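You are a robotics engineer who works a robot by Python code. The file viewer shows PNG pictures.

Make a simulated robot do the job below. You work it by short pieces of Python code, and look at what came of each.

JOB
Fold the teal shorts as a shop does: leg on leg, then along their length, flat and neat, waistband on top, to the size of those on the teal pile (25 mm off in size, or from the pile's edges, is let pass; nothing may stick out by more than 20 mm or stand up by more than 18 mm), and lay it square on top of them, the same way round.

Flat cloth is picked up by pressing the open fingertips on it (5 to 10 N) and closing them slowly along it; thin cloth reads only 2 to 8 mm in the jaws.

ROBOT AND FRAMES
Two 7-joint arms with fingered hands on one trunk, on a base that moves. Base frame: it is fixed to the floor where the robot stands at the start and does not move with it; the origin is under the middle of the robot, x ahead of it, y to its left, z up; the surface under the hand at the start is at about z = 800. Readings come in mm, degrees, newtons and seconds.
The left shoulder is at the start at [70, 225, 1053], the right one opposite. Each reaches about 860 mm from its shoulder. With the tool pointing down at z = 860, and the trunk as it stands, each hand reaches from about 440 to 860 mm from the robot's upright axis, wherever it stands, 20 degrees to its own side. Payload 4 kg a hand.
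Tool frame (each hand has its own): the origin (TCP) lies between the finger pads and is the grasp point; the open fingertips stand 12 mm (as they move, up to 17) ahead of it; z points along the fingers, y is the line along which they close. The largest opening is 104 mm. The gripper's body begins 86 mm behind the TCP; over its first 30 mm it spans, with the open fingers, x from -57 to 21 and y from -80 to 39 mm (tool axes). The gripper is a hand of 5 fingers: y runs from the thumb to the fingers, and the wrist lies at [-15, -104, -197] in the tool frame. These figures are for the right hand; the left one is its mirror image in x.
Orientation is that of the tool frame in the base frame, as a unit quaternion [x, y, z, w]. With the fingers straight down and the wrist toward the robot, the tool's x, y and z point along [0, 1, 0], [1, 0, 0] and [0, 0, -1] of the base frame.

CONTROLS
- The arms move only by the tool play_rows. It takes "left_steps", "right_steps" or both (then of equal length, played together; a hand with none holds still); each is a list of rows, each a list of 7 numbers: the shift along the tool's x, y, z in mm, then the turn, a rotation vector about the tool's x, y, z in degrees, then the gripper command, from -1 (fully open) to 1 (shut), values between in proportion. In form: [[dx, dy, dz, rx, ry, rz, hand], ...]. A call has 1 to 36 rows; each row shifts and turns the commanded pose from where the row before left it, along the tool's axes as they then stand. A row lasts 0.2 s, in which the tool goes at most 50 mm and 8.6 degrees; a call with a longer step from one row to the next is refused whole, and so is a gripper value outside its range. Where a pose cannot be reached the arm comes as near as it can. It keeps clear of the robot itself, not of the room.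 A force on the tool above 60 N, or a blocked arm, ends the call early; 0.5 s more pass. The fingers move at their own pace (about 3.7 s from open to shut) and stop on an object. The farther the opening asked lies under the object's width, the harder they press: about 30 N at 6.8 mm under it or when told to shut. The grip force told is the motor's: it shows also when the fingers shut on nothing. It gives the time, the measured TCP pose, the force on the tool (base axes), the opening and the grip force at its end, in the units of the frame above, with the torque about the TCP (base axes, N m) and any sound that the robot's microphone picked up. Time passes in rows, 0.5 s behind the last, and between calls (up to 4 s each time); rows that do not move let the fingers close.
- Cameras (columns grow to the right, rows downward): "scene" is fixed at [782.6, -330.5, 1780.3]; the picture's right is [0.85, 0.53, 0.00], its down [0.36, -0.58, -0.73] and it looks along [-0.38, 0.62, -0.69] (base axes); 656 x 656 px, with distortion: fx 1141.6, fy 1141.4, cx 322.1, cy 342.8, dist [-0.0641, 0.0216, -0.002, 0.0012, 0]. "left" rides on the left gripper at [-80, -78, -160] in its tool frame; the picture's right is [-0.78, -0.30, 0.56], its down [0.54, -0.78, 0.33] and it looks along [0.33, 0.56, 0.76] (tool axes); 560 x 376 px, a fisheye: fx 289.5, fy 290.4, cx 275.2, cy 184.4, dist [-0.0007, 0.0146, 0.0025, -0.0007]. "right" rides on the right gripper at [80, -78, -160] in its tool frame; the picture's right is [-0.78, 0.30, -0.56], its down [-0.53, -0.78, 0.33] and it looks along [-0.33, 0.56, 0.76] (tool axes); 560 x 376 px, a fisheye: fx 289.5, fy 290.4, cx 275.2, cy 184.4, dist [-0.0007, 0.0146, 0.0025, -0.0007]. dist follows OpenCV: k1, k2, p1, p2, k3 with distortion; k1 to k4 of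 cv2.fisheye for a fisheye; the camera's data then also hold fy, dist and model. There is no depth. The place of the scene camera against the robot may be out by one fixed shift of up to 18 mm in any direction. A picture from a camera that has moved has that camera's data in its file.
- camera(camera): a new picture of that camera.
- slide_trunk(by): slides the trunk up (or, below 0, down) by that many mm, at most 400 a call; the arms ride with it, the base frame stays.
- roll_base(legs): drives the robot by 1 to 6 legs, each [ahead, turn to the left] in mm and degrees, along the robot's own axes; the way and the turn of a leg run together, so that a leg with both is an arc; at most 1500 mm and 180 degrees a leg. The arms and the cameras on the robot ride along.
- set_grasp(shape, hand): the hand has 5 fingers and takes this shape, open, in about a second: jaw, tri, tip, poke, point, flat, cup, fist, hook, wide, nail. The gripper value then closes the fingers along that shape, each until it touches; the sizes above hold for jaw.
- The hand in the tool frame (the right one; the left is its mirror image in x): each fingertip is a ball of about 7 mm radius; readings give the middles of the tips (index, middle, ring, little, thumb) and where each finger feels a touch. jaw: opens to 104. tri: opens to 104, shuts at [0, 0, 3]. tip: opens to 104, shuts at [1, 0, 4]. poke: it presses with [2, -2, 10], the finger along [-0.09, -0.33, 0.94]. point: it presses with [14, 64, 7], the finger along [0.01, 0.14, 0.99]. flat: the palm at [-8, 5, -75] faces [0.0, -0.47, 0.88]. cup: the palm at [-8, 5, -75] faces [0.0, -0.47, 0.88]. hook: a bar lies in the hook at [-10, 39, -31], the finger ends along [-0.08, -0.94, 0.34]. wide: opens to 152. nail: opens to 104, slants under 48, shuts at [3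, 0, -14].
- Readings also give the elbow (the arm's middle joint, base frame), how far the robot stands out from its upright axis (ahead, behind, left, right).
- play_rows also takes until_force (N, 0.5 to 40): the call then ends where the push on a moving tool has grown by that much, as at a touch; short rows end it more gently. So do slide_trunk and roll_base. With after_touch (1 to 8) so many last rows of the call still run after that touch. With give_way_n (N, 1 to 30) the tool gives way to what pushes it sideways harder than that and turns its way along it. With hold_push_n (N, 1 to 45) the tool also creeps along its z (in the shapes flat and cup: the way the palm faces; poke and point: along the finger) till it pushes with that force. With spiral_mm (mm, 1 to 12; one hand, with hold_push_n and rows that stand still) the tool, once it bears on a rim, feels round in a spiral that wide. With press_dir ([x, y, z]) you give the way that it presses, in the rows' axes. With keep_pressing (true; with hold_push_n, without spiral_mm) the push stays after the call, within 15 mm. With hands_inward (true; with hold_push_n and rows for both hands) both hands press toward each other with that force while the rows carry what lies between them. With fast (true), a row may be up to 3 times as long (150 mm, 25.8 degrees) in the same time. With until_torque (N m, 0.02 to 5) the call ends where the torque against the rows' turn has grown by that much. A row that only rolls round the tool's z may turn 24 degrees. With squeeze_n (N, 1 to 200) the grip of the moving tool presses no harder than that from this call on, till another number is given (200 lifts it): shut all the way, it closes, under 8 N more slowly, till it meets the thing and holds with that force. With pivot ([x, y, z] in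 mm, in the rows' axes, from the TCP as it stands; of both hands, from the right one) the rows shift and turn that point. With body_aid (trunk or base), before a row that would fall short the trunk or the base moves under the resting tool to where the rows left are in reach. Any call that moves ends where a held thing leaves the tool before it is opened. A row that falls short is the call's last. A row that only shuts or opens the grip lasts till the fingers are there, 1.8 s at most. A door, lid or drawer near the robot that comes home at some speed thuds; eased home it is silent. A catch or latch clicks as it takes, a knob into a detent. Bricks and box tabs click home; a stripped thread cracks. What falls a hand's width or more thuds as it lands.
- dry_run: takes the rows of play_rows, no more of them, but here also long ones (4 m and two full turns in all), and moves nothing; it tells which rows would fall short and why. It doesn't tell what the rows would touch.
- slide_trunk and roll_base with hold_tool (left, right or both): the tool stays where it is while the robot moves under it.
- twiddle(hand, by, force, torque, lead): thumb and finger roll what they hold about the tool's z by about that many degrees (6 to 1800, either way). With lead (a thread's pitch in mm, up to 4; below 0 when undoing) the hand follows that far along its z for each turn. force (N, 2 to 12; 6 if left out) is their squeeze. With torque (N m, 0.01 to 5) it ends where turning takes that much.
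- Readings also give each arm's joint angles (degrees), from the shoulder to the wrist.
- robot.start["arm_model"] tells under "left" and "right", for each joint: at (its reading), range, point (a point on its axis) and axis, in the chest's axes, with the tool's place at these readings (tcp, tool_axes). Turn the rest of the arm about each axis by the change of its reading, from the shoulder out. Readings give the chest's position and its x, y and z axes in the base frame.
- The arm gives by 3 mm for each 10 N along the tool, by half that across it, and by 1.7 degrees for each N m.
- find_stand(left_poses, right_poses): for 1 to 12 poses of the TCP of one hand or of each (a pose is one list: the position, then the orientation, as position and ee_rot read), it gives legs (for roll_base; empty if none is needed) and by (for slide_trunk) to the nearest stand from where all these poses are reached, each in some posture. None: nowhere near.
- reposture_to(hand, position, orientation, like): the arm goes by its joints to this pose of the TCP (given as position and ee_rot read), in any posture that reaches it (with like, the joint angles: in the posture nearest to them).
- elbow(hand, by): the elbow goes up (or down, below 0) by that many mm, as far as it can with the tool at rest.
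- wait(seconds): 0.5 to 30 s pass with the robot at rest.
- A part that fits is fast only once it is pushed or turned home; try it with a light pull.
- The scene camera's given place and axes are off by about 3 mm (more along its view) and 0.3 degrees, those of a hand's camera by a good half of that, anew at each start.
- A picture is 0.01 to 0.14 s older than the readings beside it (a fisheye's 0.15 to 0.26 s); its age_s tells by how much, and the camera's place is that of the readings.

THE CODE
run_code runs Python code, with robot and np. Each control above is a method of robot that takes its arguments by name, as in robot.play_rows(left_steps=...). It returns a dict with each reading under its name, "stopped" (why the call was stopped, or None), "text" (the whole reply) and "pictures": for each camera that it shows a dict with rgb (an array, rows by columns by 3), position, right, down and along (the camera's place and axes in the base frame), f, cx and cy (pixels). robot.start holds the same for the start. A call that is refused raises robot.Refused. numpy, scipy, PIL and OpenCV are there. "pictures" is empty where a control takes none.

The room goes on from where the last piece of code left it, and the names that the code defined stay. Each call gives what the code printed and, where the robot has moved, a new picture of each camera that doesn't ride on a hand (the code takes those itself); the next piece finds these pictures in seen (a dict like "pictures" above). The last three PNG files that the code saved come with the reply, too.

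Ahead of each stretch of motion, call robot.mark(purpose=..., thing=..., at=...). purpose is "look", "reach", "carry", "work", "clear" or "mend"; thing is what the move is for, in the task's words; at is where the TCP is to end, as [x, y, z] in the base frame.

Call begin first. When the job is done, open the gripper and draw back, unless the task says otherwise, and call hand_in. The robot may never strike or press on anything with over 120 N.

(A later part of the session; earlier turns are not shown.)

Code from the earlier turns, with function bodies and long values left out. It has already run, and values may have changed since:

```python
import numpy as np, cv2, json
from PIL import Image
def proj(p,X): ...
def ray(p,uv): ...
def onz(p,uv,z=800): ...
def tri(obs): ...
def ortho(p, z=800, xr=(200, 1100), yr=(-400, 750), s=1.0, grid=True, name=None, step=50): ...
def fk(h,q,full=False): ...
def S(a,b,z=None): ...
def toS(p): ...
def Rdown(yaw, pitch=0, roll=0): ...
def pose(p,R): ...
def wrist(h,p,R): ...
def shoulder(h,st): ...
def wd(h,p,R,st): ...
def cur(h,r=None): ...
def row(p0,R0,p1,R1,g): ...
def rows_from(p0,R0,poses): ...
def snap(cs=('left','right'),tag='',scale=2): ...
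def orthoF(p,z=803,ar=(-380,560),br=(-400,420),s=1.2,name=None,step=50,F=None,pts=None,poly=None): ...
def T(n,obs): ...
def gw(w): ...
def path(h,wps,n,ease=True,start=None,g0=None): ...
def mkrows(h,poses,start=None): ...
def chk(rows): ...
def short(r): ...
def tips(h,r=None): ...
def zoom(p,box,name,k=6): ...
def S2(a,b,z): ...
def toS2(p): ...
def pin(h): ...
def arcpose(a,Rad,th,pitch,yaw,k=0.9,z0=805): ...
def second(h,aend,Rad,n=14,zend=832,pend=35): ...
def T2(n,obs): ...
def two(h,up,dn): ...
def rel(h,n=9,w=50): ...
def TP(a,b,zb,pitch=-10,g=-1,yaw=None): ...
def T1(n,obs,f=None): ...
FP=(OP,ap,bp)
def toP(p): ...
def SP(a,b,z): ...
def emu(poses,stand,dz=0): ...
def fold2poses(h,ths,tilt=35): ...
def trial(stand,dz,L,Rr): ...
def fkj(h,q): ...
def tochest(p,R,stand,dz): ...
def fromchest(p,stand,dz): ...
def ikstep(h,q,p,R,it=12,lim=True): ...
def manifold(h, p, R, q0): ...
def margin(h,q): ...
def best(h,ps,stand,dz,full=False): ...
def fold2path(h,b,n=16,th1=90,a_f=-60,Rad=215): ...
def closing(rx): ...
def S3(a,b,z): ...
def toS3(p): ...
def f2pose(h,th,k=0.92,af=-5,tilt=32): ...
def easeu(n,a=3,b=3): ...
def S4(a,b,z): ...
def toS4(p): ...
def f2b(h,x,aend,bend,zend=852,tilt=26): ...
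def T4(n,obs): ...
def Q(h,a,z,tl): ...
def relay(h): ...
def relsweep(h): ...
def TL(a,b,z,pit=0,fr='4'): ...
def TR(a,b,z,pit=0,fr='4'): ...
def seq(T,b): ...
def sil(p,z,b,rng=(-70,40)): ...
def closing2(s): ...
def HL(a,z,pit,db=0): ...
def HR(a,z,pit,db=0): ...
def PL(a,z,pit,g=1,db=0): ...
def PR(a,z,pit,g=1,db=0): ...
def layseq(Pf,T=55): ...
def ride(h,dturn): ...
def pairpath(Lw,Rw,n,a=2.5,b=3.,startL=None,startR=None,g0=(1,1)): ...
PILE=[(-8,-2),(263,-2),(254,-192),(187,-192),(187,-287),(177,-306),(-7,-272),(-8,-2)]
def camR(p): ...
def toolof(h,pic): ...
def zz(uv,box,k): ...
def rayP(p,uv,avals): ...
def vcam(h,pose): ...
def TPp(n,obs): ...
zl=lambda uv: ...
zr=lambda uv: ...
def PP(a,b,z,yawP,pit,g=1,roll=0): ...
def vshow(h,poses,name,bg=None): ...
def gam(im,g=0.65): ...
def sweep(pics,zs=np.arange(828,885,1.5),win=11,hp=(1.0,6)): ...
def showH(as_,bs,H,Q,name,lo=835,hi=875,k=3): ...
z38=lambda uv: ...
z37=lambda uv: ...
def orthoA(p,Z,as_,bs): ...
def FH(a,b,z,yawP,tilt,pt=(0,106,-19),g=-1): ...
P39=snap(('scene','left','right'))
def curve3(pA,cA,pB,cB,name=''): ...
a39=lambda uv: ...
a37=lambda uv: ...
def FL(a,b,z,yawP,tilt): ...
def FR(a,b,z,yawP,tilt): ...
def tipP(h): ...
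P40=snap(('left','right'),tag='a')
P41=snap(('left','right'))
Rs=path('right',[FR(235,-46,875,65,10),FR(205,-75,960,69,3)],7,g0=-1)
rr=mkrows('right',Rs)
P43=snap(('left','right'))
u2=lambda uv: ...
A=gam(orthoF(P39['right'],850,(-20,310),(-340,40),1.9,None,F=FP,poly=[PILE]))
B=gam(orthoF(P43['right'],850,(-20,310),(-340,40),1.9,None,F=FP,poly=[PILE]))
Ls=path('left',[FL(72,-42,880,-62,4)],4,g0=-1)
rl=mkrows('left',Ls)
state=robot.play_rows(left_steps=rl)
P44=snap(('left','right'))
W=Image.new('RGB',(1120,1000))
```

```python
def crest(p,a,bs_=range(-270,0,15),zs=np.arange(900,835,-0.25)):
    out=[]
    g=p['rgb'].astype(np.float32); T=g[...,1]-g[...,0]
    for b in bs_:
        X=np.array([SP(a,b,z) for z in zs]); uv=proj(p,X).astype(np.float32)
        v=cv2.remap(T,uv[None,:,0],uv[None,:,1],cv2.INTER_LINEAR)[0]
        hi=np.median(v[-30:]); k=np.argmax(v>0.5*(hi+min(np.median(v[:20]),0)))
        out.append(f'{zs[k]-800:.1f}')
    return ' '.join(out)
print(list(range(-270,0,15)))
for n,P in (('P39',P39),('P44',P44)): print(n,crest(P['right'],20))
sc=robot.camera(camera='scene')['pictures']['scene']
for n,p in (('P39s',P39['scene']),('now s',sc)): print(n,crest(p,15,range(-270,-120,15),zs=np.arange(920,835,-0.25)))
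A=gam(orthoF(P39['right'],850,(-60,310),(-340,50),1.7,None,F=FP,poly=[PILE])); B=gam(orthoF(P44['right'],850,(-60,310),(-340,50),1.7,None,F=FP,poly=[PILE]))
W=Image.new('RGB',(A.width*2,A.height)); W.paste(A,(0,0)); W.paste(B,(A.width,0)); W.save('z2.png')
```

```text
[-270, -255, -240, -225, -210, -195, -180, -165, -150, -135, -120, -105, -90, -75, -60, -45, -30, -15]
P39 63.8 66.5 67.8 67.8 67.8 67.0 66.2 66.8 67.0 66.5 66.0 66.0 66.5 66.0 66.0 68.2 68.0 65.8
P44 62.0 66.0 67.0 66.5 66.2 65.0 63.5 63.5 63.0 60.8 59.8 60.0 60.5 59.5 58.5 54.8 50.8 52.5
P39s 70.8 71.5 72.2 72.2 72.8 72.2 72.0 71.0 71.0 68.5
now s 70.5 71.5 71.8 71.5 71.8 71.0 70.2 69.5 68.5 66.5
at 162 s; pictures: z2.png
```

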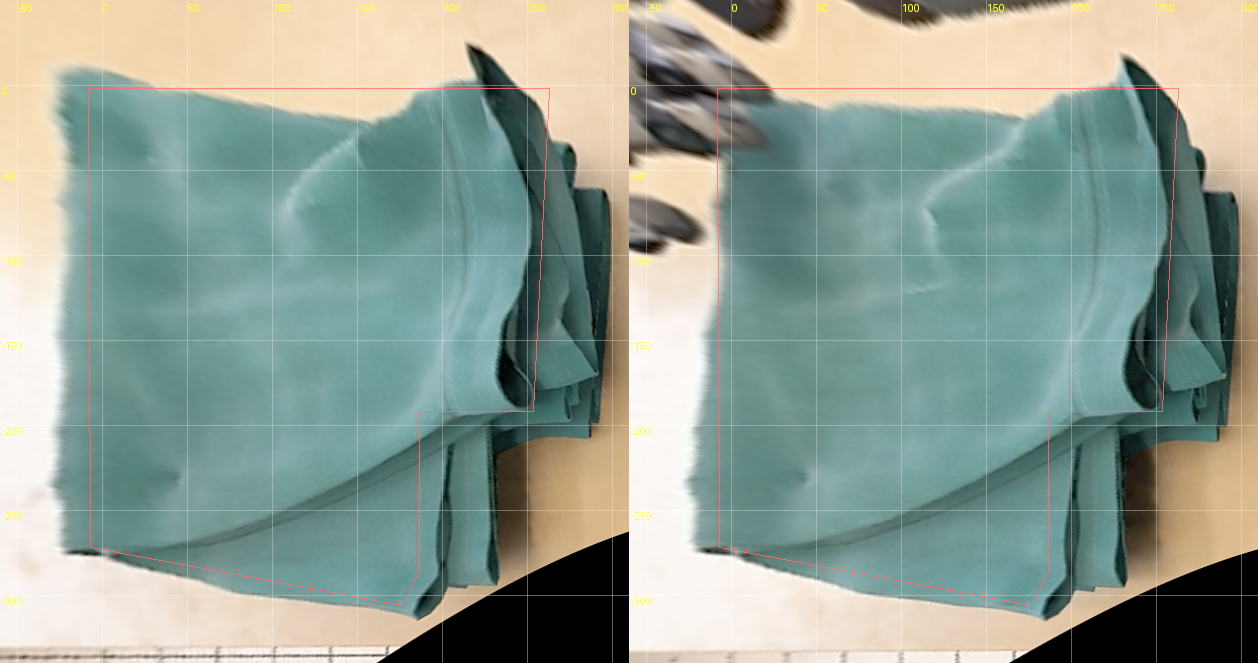

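```python
La=path('left',[FL(70,-110,890,-68,4),FL(66,-186,884,-74,4),FL(66,-193,868,-75,4)],10,g0=-1)
Ra=path('right',[FR(224,-28,905,66,9),FR(229,-15,878,65,12)],10,g0=-1)
Lb=[FL(66,-193,z,-75,4) for z in (860,853,848,844.5,842.5,841.5)]+[FL(66,-193,841.5,-75,4)]*5
Rb=[FR(230,-14,z,65,12) for z in (868,858,850,845,842,840.5)]+[FR(230,-14,840.5,65,12)]*5
rl,rr=mkrows('left',La+Lb),mkrows('right',Ra+Rb); print(chk(rl),chk(rr))
d=robot.dry_run(left_steps=rl,right_steps=rr)['text']; print(d)
print(best('left',Lb[-1],state['robot x, y, heading'],130,True))
for p,R,g in La+Lb[-1:]:
    th=p+R@np.array([-15,-35,-95.]); t=p+R@np.array([11,105.7,-19.4]); li=p+R@np.array([55,75,-36.]); c=p+R@np.array([-80,-78,-160.])
    print('tip',toP(t),round(t[2]),'little',toP(li),round(li[2]),'thenar',toP(th),round(th[2]-18),'cam',toP(c),round(c[2]))
# the ball at the thumb's root, from the two hand cameras
pl,Rl=cur('left')
gam(zoom(P44['right'],(185,0,295,140),None,7)).save('z1.png')
```

```text
(np.float64(21.0), np.float64(1.8)) (np.float64(11.2), np.float64(1.4))
every row is in reach
left fingertips at the last pose, as now bent (base frame): [[374.0, 58.0, 842.0], [398.0, 62.0, 842.0], [411.0, 84.0, 842.0], [414.0, 117.0, 844.0], [325.0, 78.0, 847.0]]
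right fingertips at the last pose, as now bent (base frame): [[602.0, -35.0, 843.0], [626.0, -25.0, 840.0], [647.0, -35.0, 843.0], [668.0, -61.0, 849.0], [571.0, -77.0, 854.0]]
(66, array([ 22.,  43., -80., 127., -10., -35.,  45.]), 947)
tip [ 71.5 -49.1] 881 little [ 20.3 -26.1] 884 thenar [ -57.7 -145.8] 875 cam [ -85.9 -233.8] 935
tip [ 71.2 -65. ] 885 little [ 20.6 -40.8] 888 thenar [ -60.4 -158.4] 879 cam [ -90.8 -245.6] 939
tip [ 70.7 -84.9] 888 little [ 20.9 -59.1] 891 thenar [ -63.8 -174.1] 882 cam [ -96.9 -260.4] 942
tip [  70.2 -105. ] 890 little [ 21.2 -77.6] 893 thenar [ -67.1 -189.9] 884 cam [-103. -275.] 944
tip [  69.2 -126.1] 890 little [ 21.  -97.3] 892 thenar [ -70.5 -207. ] 884 cam [-108.8 -291.1] 944
tip [  67.8 -149.1] 889 little [  20.4 -119. ] 892 thenar [ -74.  -226.1] 883 cam [-114.7 -309.2] 943
tip [  66.5 -170.2] 887 little [  20.  -138.9] 890 thenar [ -77.4 -243.3] 881 cam [-120.3 -325.2] 941
tip [  66.  -185.4] 884 little [  20.4 -152.8] 887 thenar [ -79.8 -254.5] 878 cam [-125.  -335.2] 938
tip [  65.9 -191. ] 875 little [  20.7 -157.8] 878 thenar [ -80.8 -258.3] 869 cam [-126.9 -338.3] 929
tip [  66. -193.] 868 little [  21.  -159.5] 871 thenar [ -81.1 -259.3] 862 cam [-127.8 -339.1] 922
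tip [  66. -193.] 842 little [  21.  -159.5] 844 thenar [ -81.1 -259.3] 835 cam [-127.8 -339.1] 895
at 162 s; pictures: scene, z1.png
```

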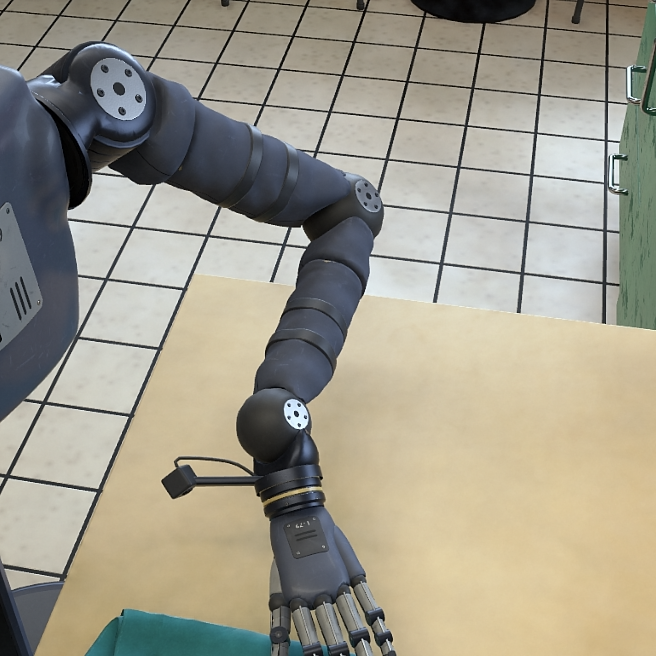

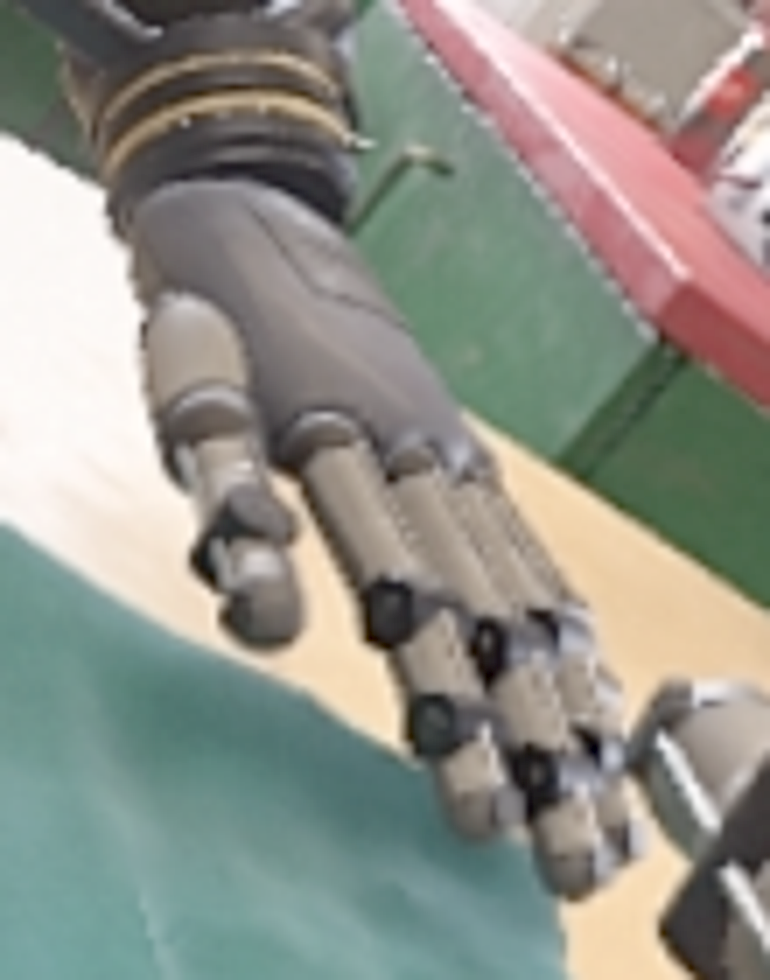

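```python
La=path('left',[FL(70,-110,890,-68,4),FL(66,-193,880,-75,4)],9,g0=-1)
Ra=path('right',[FR(224,-28,905,66,9),FR(230,-14,878,65,12)],9,g0=-1)
zsL=(873,864,856,850,846,843,841.5); zsR=(871,862,854,848,844.5,842,840.5)
Lb=[FL(66,-193,z,-75,4) for z in zsL+(zsL[-1],)*5]; Rb=[FR(230,-14,z,65,12) for z in zsR+(zsR[-1],)*5]
robot.mark(purpose='reach',thing='fold and waistband of the teal shorts',at=[float(v) for v in La[-1][0]])
state=robot.play_rows(left_steps=mkrows('left',La),right_steps=mkrows('right',Ra))
print(state['stopped'],state['left_ft_force'],state['right_ft_force'])
robot.mark(purpose='work',thing='fold and waistband of the teal shorts, pressed flat',at=[float(v) for v in Lb[-1][0]])
state=robot.play_rows(left_steps=mkrows('left',Lb),right_steps=mkrows('right',Rb))
print(short(state)); print(tipP('left'),tipP('right'))
P45=snap(('left','right'))
```

```text
None [-0.8, 1.8, -1.9] [0.4, -0.4, 1.2]
t=167.0 stopped=None
left: S=[ 216.6 -185.5] z=781.3 toolz=[ 0.24 -0.33 -0.91] yaw=-53.9 F=[-0.8, 1.7, 0.7] w=96.1 gf=0.1 q=[28.6, 42.9, -87.4, 126.3, -14.6, -35.9, 53.5] el=[194.0, 582.0, 961.0]
right: S=[521.3  18.3] z=793.1 toolz=[ 0.02  0.27 -0.96] yaw=86.2 F=[0.5, -0.8, 1.6] w=0.0 gf=0.0 q=[49.3, 43.9, -54.5, 53.2, 119.3, -74.5, -94.5] el=[313.0, -290.0, 1031.0]
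base [24.7, 136.1, 2.9] chest z 1184.5
  left_fingertips: [[-12.4, 96.3, -24.7], [11.4, 105.5, -18.7], [32.9, 96.9, -23.7], [55.9, 75.9, -36.2], [-40.5, 57.4, -47.2]]
  right_fingertips: [[11.8, 96.4, -25.4], [-10.6, 105.8, -20.3], [-33.8, 97.9, -23.7], [-55.1, 76.1, -36.2], [39.9, 56.3, -46.4]]
  left joints allow a turn about the tool's z of: [160.0, -120.0]
  right joints allow a turn about the tool's z of: [50.0, -50.0]
[(61.3, -218.3, 843.4), (65.7, -192.5, 841.6), (50.7, -174.2, 842.6), (21.4, -158.2, 845.3), (25.2, -256.8, 848.0)] [(229.4, -38.8, 844.1), (229.5, -14.1, 841.7), (247.0, 3.3, 842.8), (278.2, 12.2, 848.8), (257.6, -83.0, 853.3)]
at 167 s; pictures: scene, left.png, right.png
```

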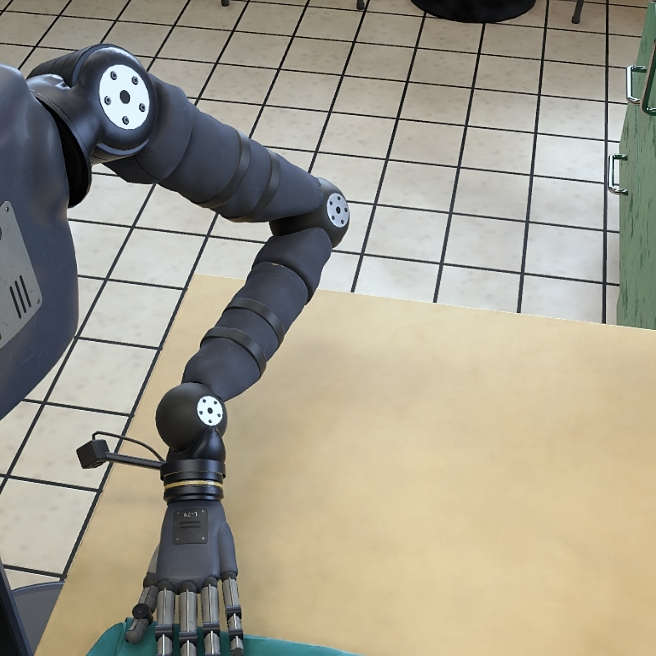

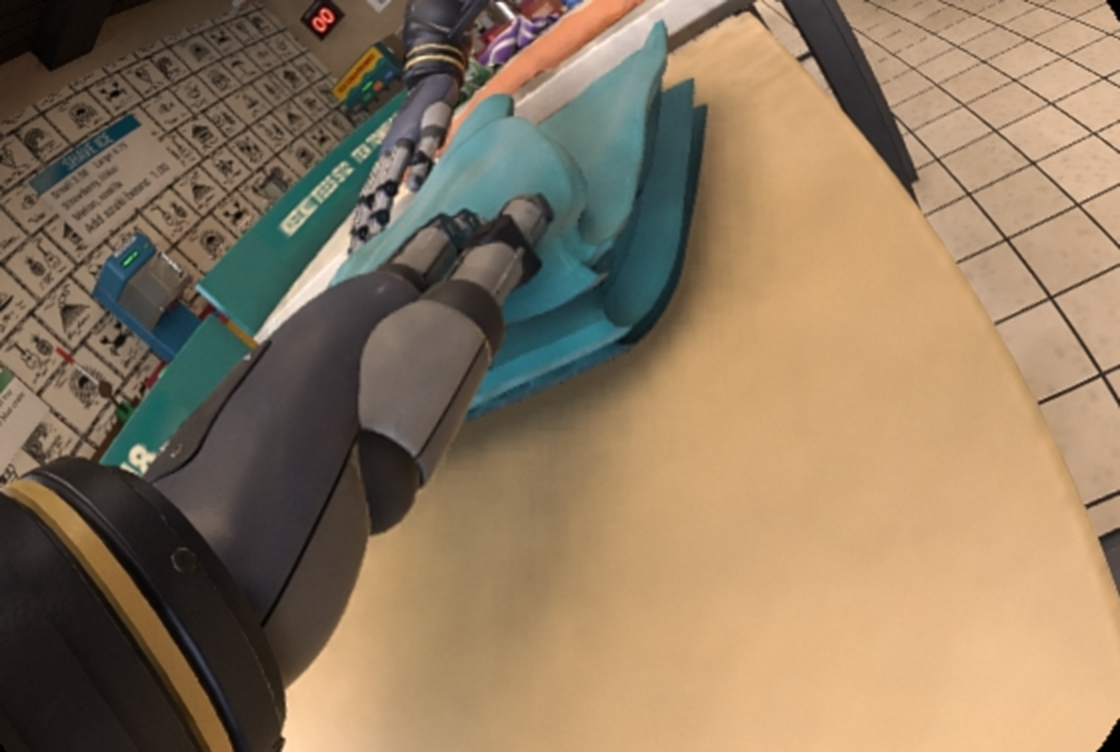

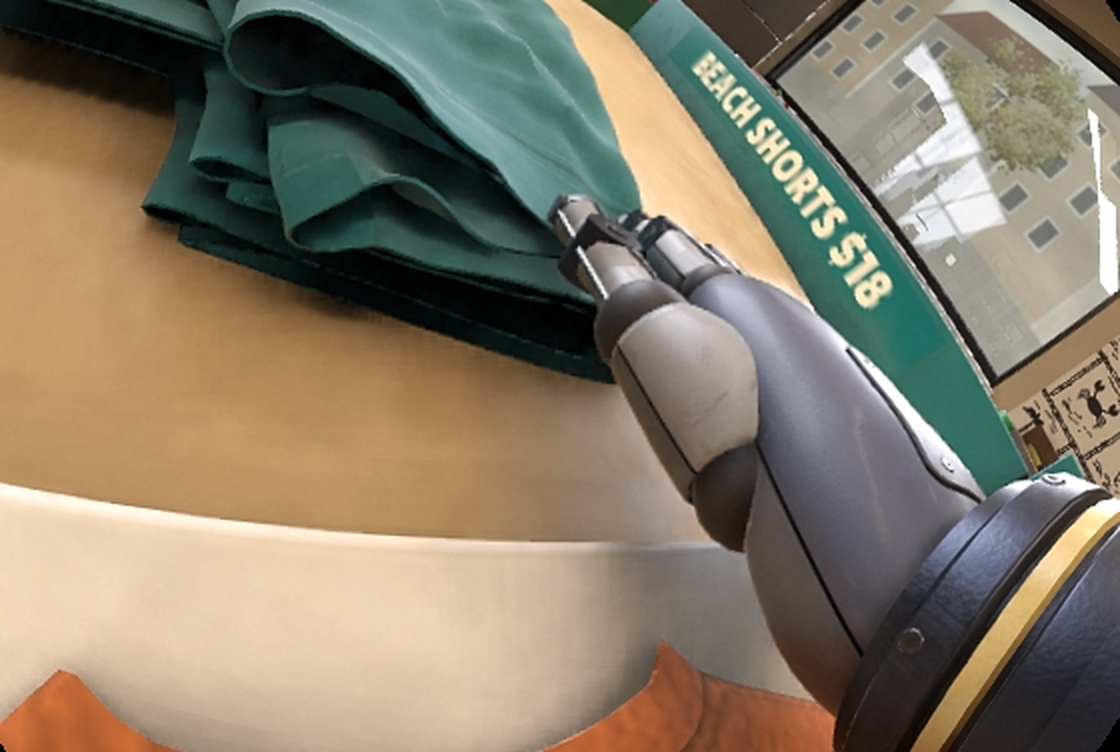

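```python
Lb=[FL(66,-193,841.5-0.8*(i+1),-75,4) for i in range(6)]; Rb=[FR(230,-14,840.5-1.2*(i+1),65,12) for i in range(6)]
state=robot.play_rows(left_steps=mkrows('left',Lb),right_steps=mkrows('right',Rb),until_force=7)
print(short(state)); print(tipP('left'),tipP('right'))
```

```text
t=168.7 stopped=None
left: S=[ 217.2 -185.8] z=778.1 toolz=[ 0.25 -0.33 -0.91] yaw=-53.6 F=[-0.4, 1.8, 2.8] w=0.0 gf=0.0 q=[27.6, 42.4, -87.1, 125.9, -16.0, -36.4, 53.6] el=[191.0, 580.0, 957.0]
right: S=[522.2  18.2] z=786.2 toolz=[ 0.02  0.28 -0.96] yaw=86.2 F=[0.5, 0.2, 3.0] w=0.0 gf=0.0 q=[49.0, 43.1, -54.3, 51.5, 119.3, -74.7, -95.8] el=[314.0, -286.0, 1028.0]
base [24.7, 136.1, 2.9] chest z 1184.5
  left_fingertips: [[-11.3, 95.9, -24.2], [11.4, 105.5, -18.7], [33.0, 98.4, -23.8], [55.9, 75.9, -36.2], [-41.1, 55.7, -47.1]]
  right_fingertips: [[11.8, 96.4, -25.4], [-11.1, 107.1, -19.8], [-33.8, 97.9, -23.7], [-55.1, 76.1, -36.2], [39.9, 56.3, -46.4]]
  left joints allow a turn about the tool's z of: [160.0, -120.0]
  right joints allow a turn about the tool's z of: [50.0, -40.0]
[(61.3, -217.7, 839.6), (65.9, -192.8, 838.8), (52.0, -174.3, 840.7), (21.2, -159.0, 843.0), (24.8, -258.6, 843.6)] [(230.4, -39.2, 837.5), (229.5, -13.4, 835.1), (248.1, 2.9, 836.3), (279.2, 11.8, 842.3), (258.7, -83.5, 846.5)]
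at 169 s; pictures: scene
```

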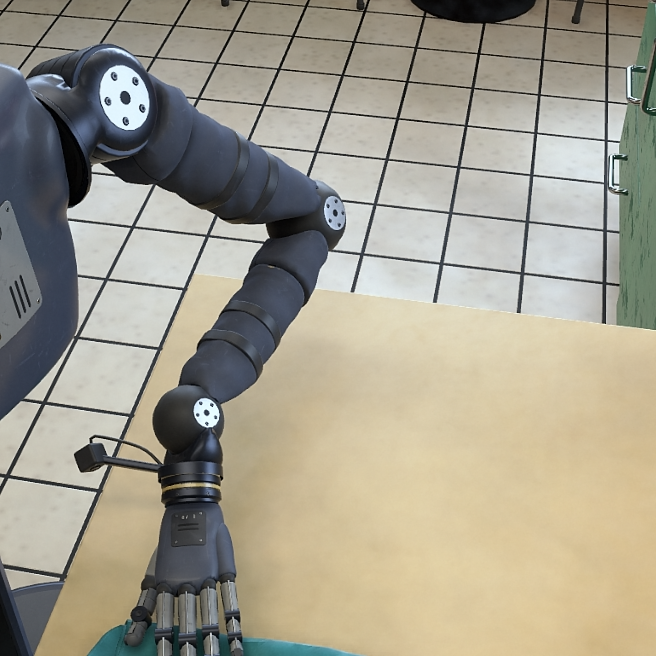

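```python
Ra=path('right',[FR(230,-15,872,65,12),FR(227,-85,892,66.5,12),FR(224,-162,882,68,12)],11,g0=-1)
zsR=(874,865,856,849,844,840,837,835.5)
Rb=[FR(224,-162,z,68,12) for z in zsR+(zsR[-1],)*6]
rr=mkrows('right',Ra+Rb); print(chk(rr))
for p,R,g in Ra:
    t=p+R@np.array([-11,105.7,-19.4]); print(toP(t),round(t[2]),end='; ')
d=robot.dry_run(right_steps=rr)['text']; print(d)
if d.startswith('every row'):
    robot.mark(purpose='reach',thing='near end of the waistband',at=[float(v) for v in Ra[-1][0]])
    state=robot.play_rows(right_steps=rr[:len(Ra)])
    P46=snap(('left','right'),tag='a')
    robot.mark(purpose='work',thing='waistband of the teal shorts, pressed flat',at=[float(v) for v in Rb[-1][0]])
    state=robot.play_rows(right_steps=rr[len(Ra):])
    print(short(state)); print(tipP('left'),tipP('right'))
    P47=snap(('left','right'))
```

```text
(np.float64(24.4), np.float64(0.4))
[230.5 -14.1] 844; [230.2 -14.5] 862; [229.8 -16.3] 875; [229.  -31.1] 883; [228.1 -55.3] 889; [227.2 -80.1] 892; [ 226.4 -100.5] 892; [ 225.6 -120.8] 891; [ 224.8 -141.3] 887; [ 224.3 -155.1] 884; [ 224. -162.] 882; every row is in reach
right fingertips at the last pose, as now bent (base frame): [[463.0, -84.0, 837.0], [486.0, -73.0, 835.0], [508.0, -82.0, 837.0], [529.0, -107.0, 843.0], [434.0, -129.0, 847.0]]
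t=175.0 stopped=None
left: S=[ 216.7 -186.1] z=776.7 toolz=[ 0.25 -0.32 -0.91] yaw=-53.7 F=[-1.0, 1.2, 2.4] w=96.1 gf=0.1 q=[27.7, 42.4, -87.3, 125.9, -15.7, -36.5, 53.4] el=[192.0, 580.0, 957.0]
right: S=[ 537.5 -124.8] z=787.2 toolz=[ 0.    0.28 -0.96] yaw=89.5 F=[-0.2, -0.3, 2.8] w=96.1 gf=0.2 q=[30.1, 66.6, -51.7, 81.7, 129.5, -66.5, -99.4] el=[204.0, -375.0, 1065.0]
base [24.7, 136.1, 2.9] chest z 1184.1
  left_fingertips: [[-12.2, 96.5, -26.4], [11.4, 106.9, -19.8], [32.9, 97.5, -24.3], [55.2, 74.8, -35.5], [-35.2, 57.7, -47.0]]
  right_fingertips: [[11.6, 95.9, -25.1], [-11.4, 105.4, -19.1], [-33.3, 96.6, -24.1], [-55.1, 76.1, -36.2], [39.9, 56.3, -46.4]]
  right joints allow a turn about the tool's z of: [50.0, -110.0]
[(61.0, -218.8, 840.1), (66.5, -192.8, 838.6), (50.8, -174.8, 839.0), (20.5, -160.0, 840.2), (24.8, -252.6, 842.8)] [(226.0, -187.7, 838.3), (224.5, -162.3, 835.1), (241.7, -145.6, 837.4), (271.3, -133.9, 843.3), (256.4, -230.3, 847.6)]
at 175 s; pictures: scene, righta.png, left.png, right.png
```

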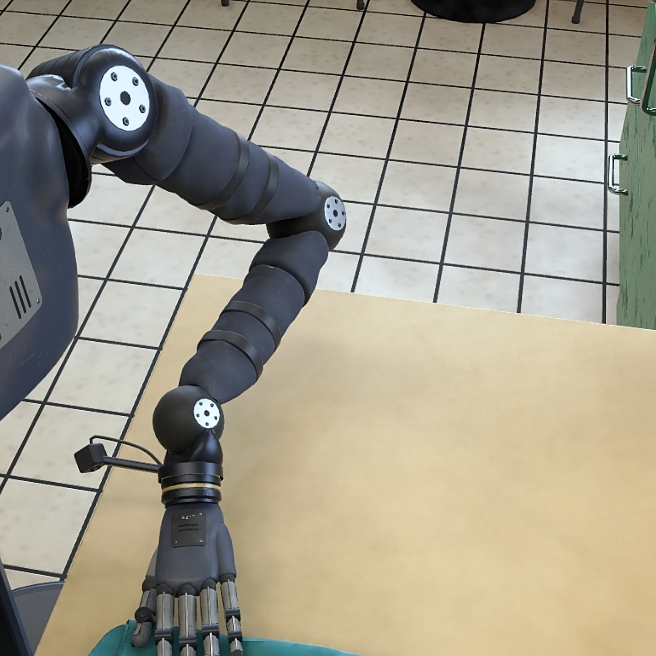

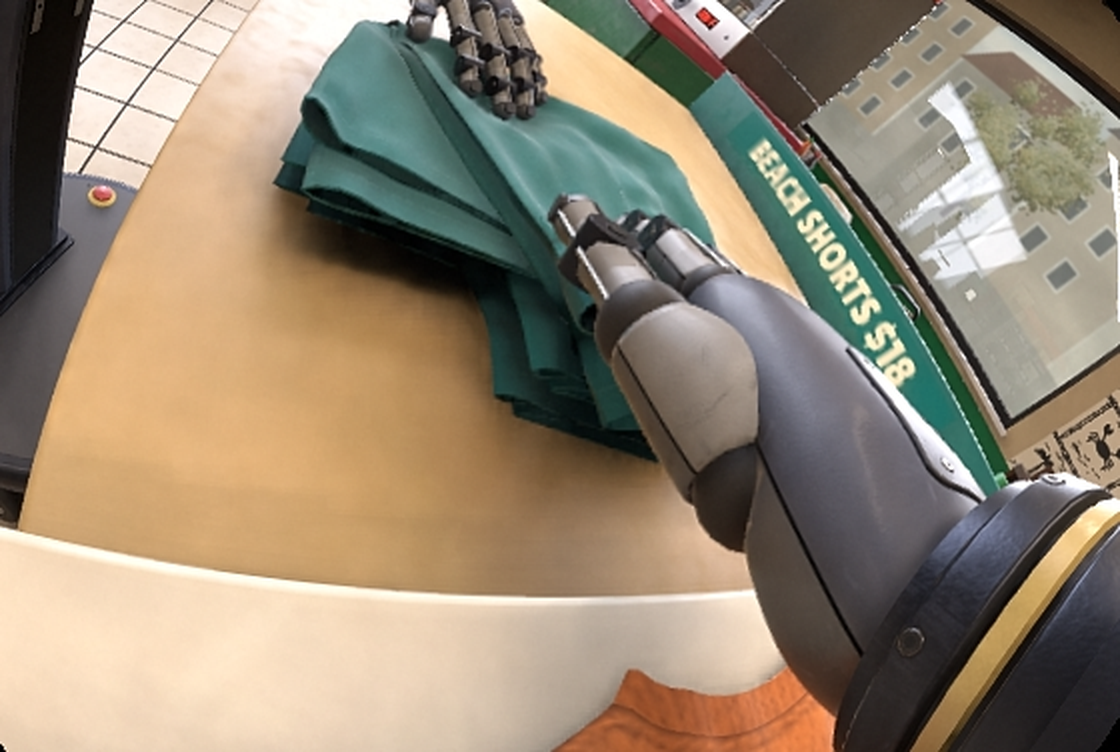

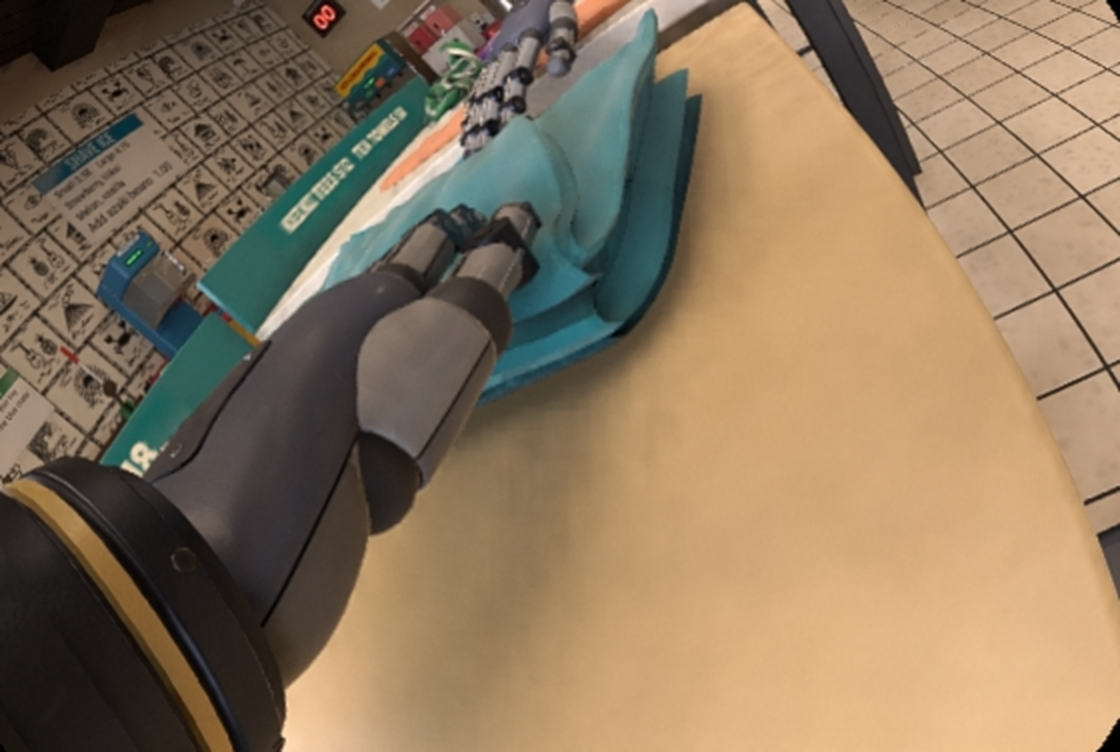

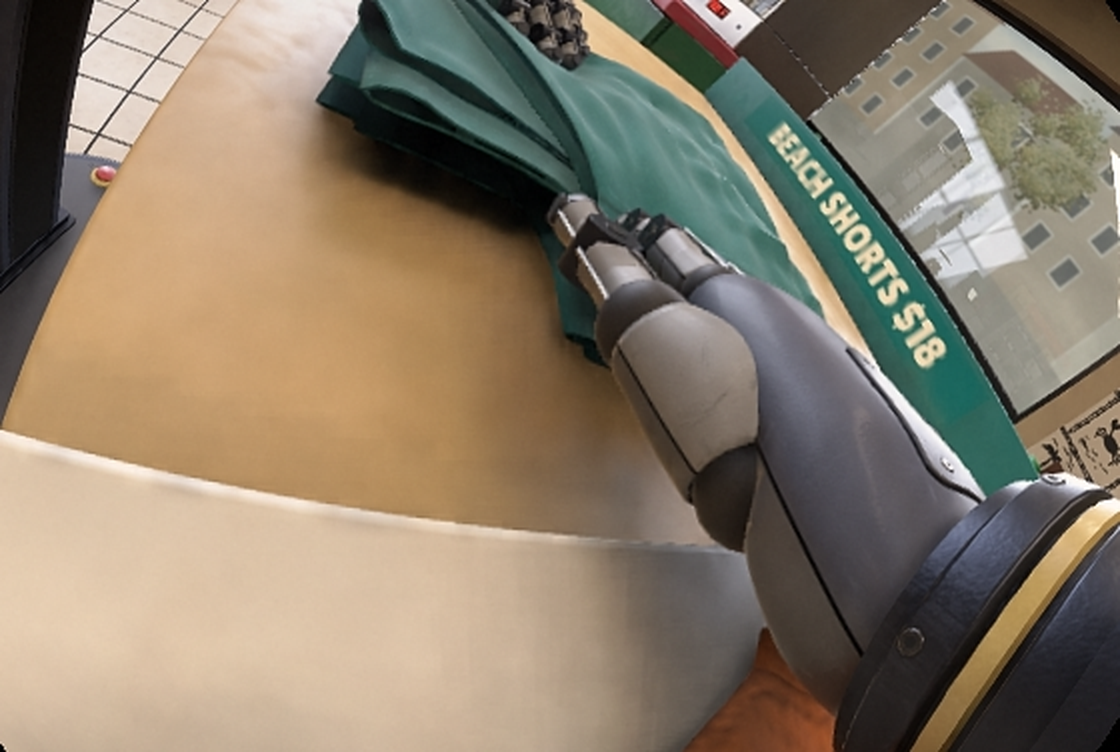

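```python
La=path('left',[FL(66,-193,878,-75,4),FL(40,-200,915,-80,-3),FL(-5,-205,950,-84,-12)],10,g0=-1)
Ra=path('right',[FR(224,-162,876,68,12),FR(216,-125,930,68,8),FR(205,-78,962,69,3)],10,g0=-1)
rl,rr=mkrows('left',La),mkrows('right',Ra); print(chk(rl),chk(rr))
d=robot.dry_run(left_steps=rl,right_steps=rr)['text']; print(d)
if d.startswith('every row'):
    robot.mark(purpose='clear',thing='teal shorts on the pile',at=[float(v) for v in Ra[-1][0]])
    state=robot.play_rows(left_steps=rl,right_steps=rr)
    print(short(state)); print(tipP('left'),tipP('right'))
    P48=snap(('scene','left','right'))
    for h in ('left','right'): print(toP(P48[h]['position']),P48[h]['position'][2])
    print(list(range(-270,0,15)))
    for n,P in (('P39',P39),('P44',P44),('P48',P48)): print(n,crest(P['right'],20))
```

```text
(np.float64(15.5), np.float64(3.1)) (np.float64(21.6), np.float64(1.7))
every row is in reach
left fingertips at the last pose, as now bent (base frame): [[339.0, 122.0, 948.0], [364.0, 123.0, 948.0], [379.0, 142.0, 947.0], [387.0, 174.0, 942.0], [298.0, 151.0, 940.0]]
right fingertips at the last pose, as now bent (base frame): [[534.0, -35.0, 961.0], [557.0, -24.0, 960.0], [579.0, -33.0, 961.0], [602.0, -58.0, 964.0], [507.0, -81.0, 965.0]]
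t=177.8 stopped=None
left: S=[ 161.8 -189.3] z=865.6 toolz=[ 0.29 -0.57 -0.77] yaw=-62.9 F=[-2.3, 3.5, -2.0] w=96.1 gf=0.0 q=[17.6, 61.7, -71.2, 135.2, -25.6, -7.6, 61.5] el=[126.0, 651.0, 1021.0]
right: S=[498.5 -39.5] z=898.7 toolz=[-0.    0.41 -0.91] yaw=90.6 F=[0.5, -1.5, 1.6] w=96.1 gf=0.2 q=[45.4, 58.7, -49.4, 77.9, 130.5, -75.5, -86.7] el=[259.0, -350.0, 1064.0]
base [24.7, 136.1, 2.9] chest z 1183.6
  left_fingertips: [[-12.3, 95.7, -24.2], [10.4, 106.6, -18.9], [33.2, 96.8, -23.5], [55.2, 74.8, -35.5], [-41.6, 56.9, -46.5]]
  right_fingertips: [[12.4, 95.8, -24.0], [-10.8, 106.8, -20.3], [-33.5, 98.1, -24.6], [-55.1, 76.1, -36.2], [39.9, 56.3, -46.4]]
  left joints allow a turn about the tool's z of: [220.0, -50.0]
  right joints allow a turn about the tool's z of: [60.0, -100.0]
[(-12.5, -229.0, 945.2), (-3.0, -205.2, 948.0), (-15.7, -183.6, 945.3), (-42.4, -164.2, 940.5), (-53.5, -262.6, 937.8)] [(205.1, -103.2, 960.2), (202.5, -77.4, 961.5), (219.6, -59.7, 961.9), (250.5, -48.3, 963.4), (237.6, -145.0, 964.1)]
[-224.3 -317.8] 940.1
[ 382.2 -242.1] 1012.0
[-270, -255, -240, -225, -210, -195, -180, -165, -150, -135, -120, -105, -90, -75, -60, -45, -30, -15]
P39 63.8 66.5 67.8 67.8 67.8 67.0 66.2 66.8 67.0 66.5 66.0 66.0 66.5 66.0 66.0 68.2 68.0 65.8
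P44 62.0 66.0 67.0 66.5 66.2 65.0 63.5 63.5 63.0 60.8 59.8 60.0 60.5 59.5 58.5 54.8 50.8 52.5
P48 48.5 52.0 54.0 56.0 57.5 57.0 56.2 56.5 58.0 59.2 59.8 60.8 61.5 61.8 61.0 61.0 59.0 54.2
at 178 s; pictures: scene, scene.png, left.png, right.png
```

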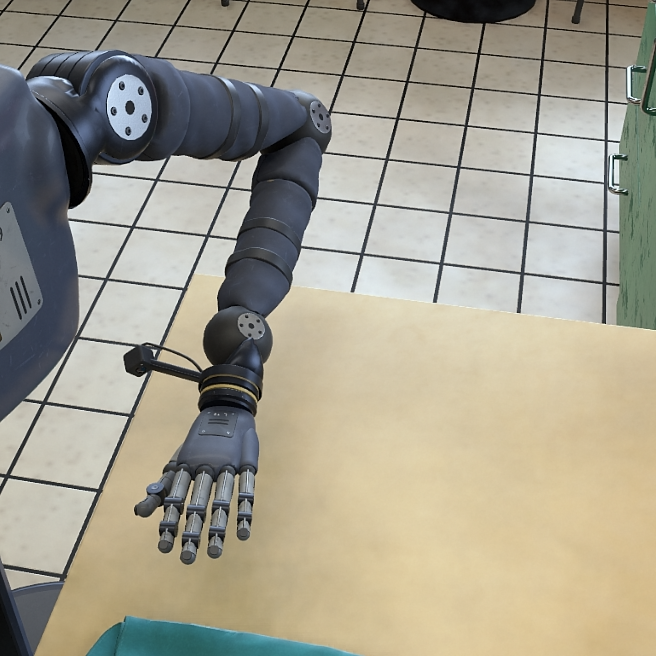

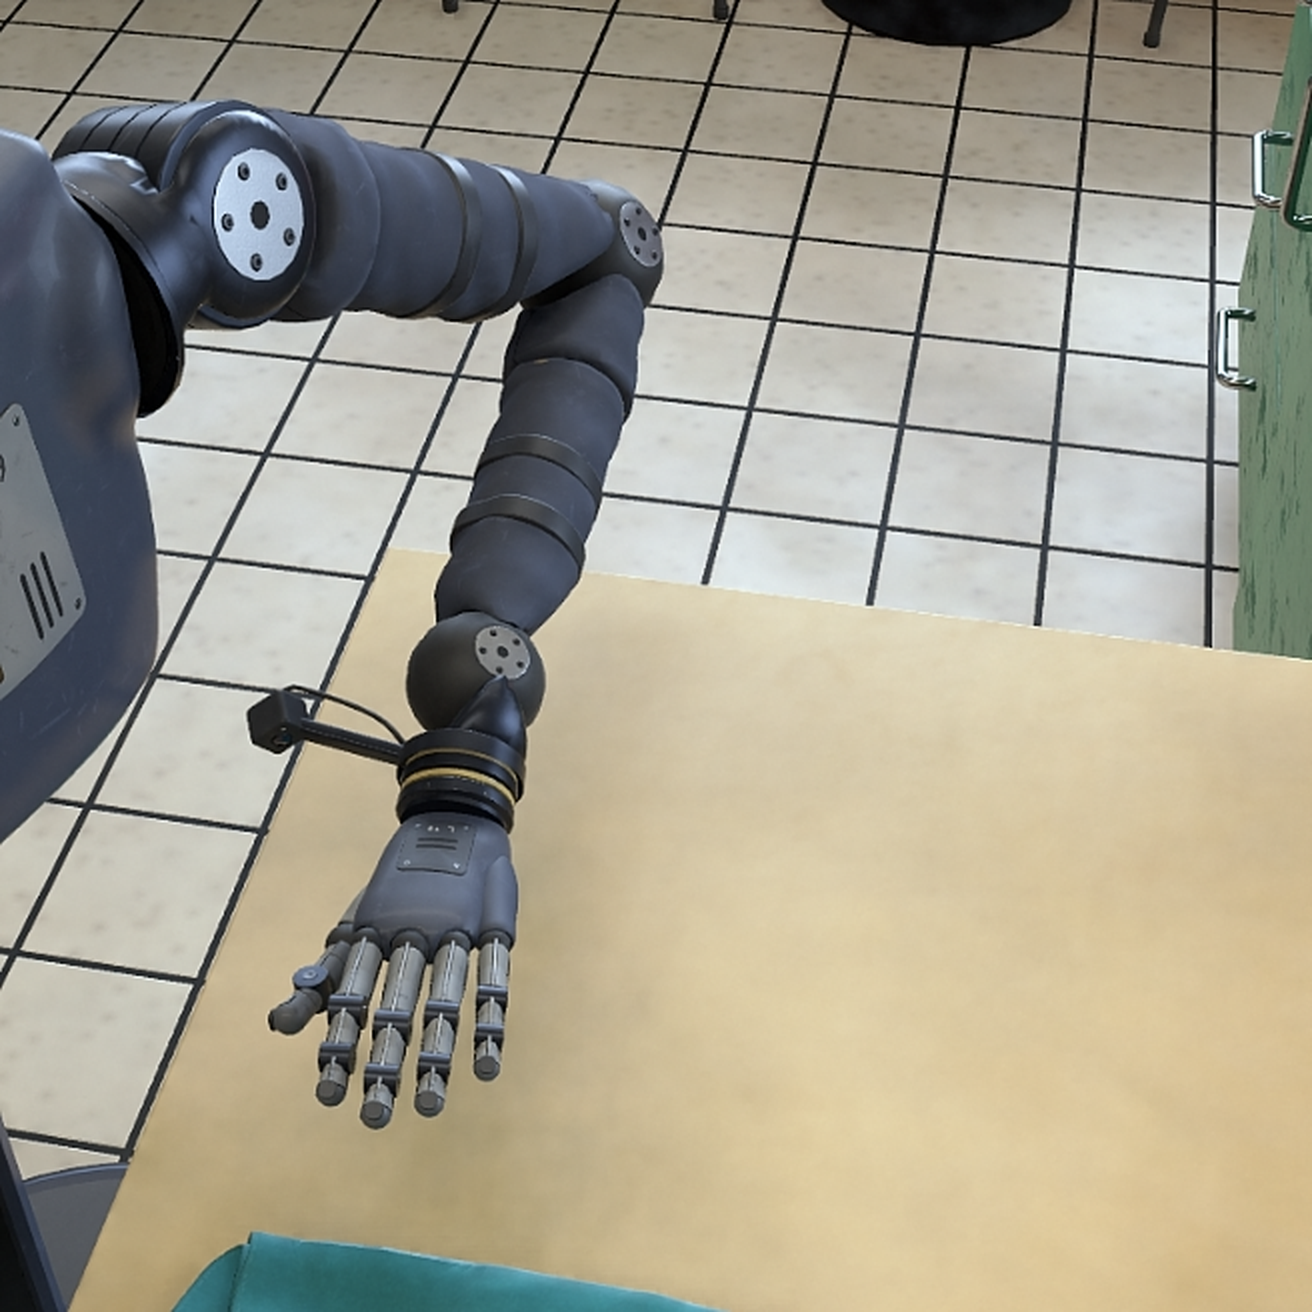

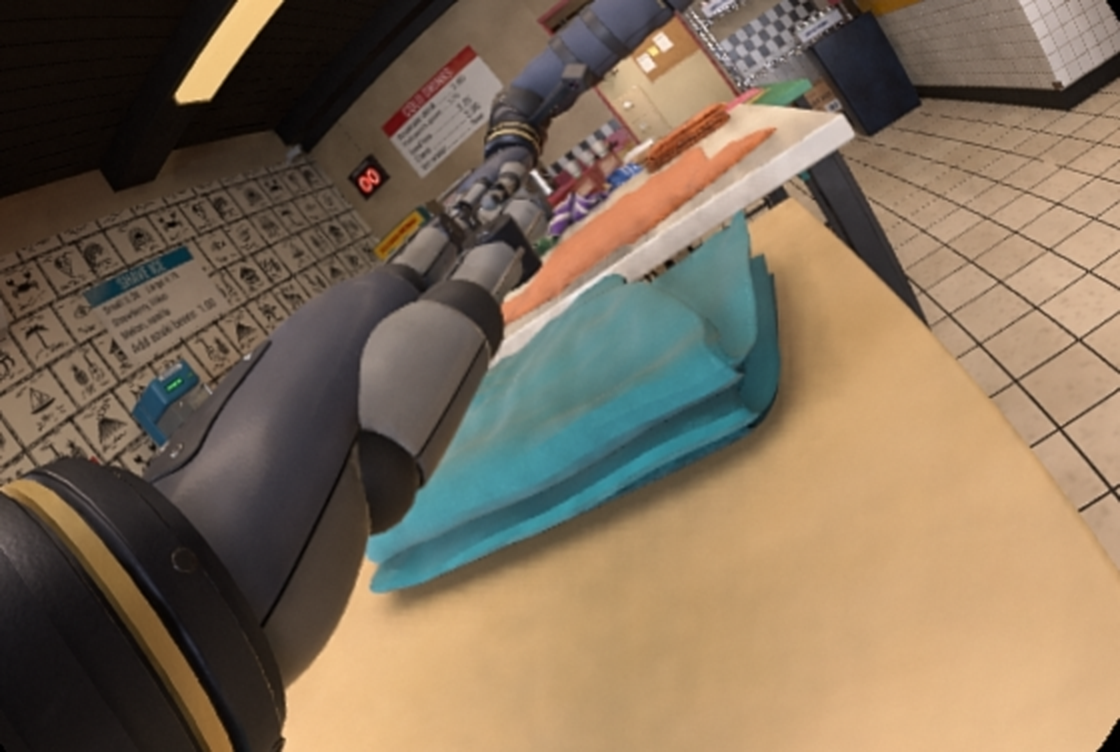

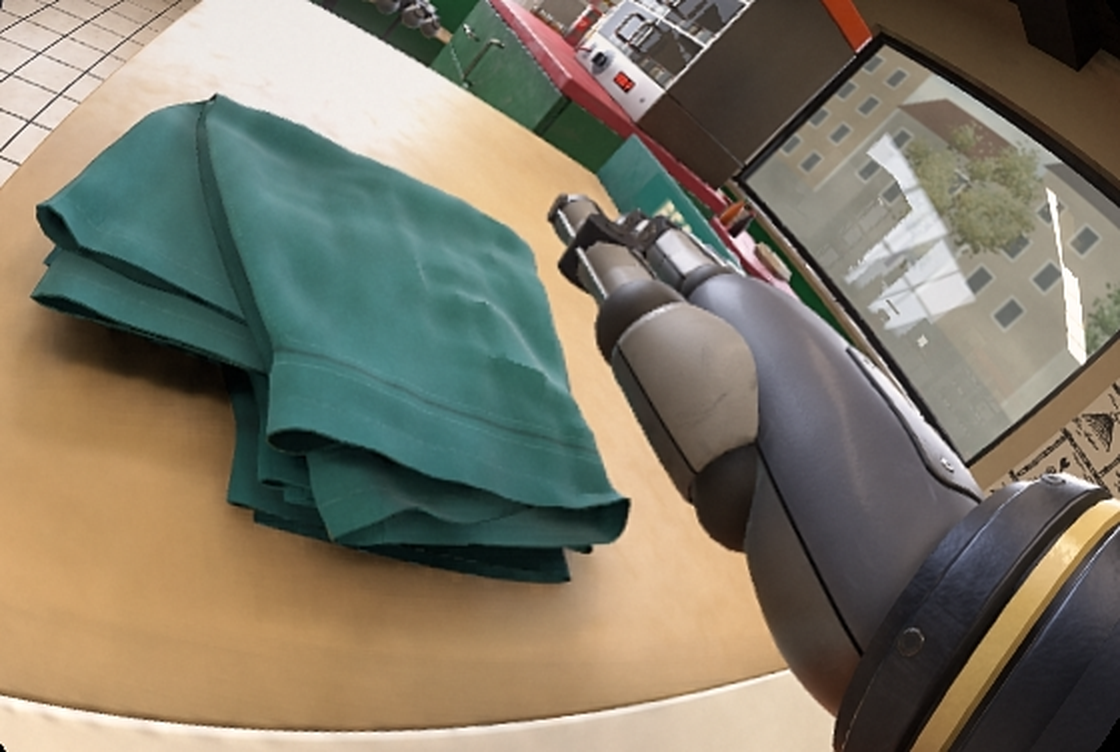

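```python
Ra=path('right',[PP(232,-85,985,76,12,-1),PP(205,-60,1035,80,3,-1)],8,g0=-1)
rr=mkrows('right',Ra); print(chk(rr))
d=robot.dry_run(right_steps=rr)['text']; print(d)
if d.startswith('every row'):
    robot.mark(purpose='clear',thing='teal shorts on the pile',at=[float(v) for v in Ra[-1][0]])
    state=robot.play_rows(right_steps=rr)
    print(short(state))
    P49=snap(('right',))
    print(toP(P49['right']['position']),P49['right']['position'][2])
    orthoF(P49['right'],848,(-60,330),(-360,50),2.6,'o2.png',F=FP,poly=[PILE])
    as_,bs,H3,Q3=sweep([P48['right'],P49['right']],zs=np.arange(828,880,1.),win=9); showH(as_,bs,H3,Q3,'z1.png')
```

```text
(np.float64(27.0), np.float64(4.3))
every row is in reach
right fingertips at the last pose, as now bent (base frame): [[545.0, 71.0, 1064.0], [565.0, 86.0, 1061.0], [588.0, 82.0, 1064.0], [614.0, 64.0, 1076.0], [525.0, 26.0, 1085.0]]
t=179.8 stopped=None
left: S=[ 161.9 -189. ] z=865.7 toolz=[ 0.29 -0.57 -0.77] yaw=-62.9 F=[-2.4, 3.2, -1.7] w=96.1 gf=0.1 q=[17.9, 61.7, -71.4, 135.3, -25.5, -7.8, 61.5] el=[127.0, 651.0, 1020.0]
right: S=[415.5   9.8] z=1035.3 toolz=[-0.01  0.05 -1.  ] yaw=100.8 F=[0.7, -0.5, -0.4] w=96.1 gf=0.0 q=[75.4, 43.6, -58.5, 81.8, 111.5, -89.8, -58.8] el=[361.0, -285.0, 1130.0]
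base [24.7, 136.1, 2.9] chest z 1183.0
  left_fingertips: [[-12.3, 95.7, -24.2], [10.4, 106.6, -18.9], [33.2, 96.8, -23.5], [55.2, 74.8, -35.5], [-41.6, 56.9, -46.5]]
  right_fingertips: [[12.4, 95.8, -24.0], [-10.8, 106.8, -20.3], [-33.5, 98.1, -24.6], [-55.1, 76.1, -36.2], [39.9, 56.3, -46.4]]
  right joints allow a turn about the tool's z of: [240.0, -110.0]
[ 276.6 -152.2] 1191.5
at 180 s; pictures: scene, right.png, o2.png, z1.png
```

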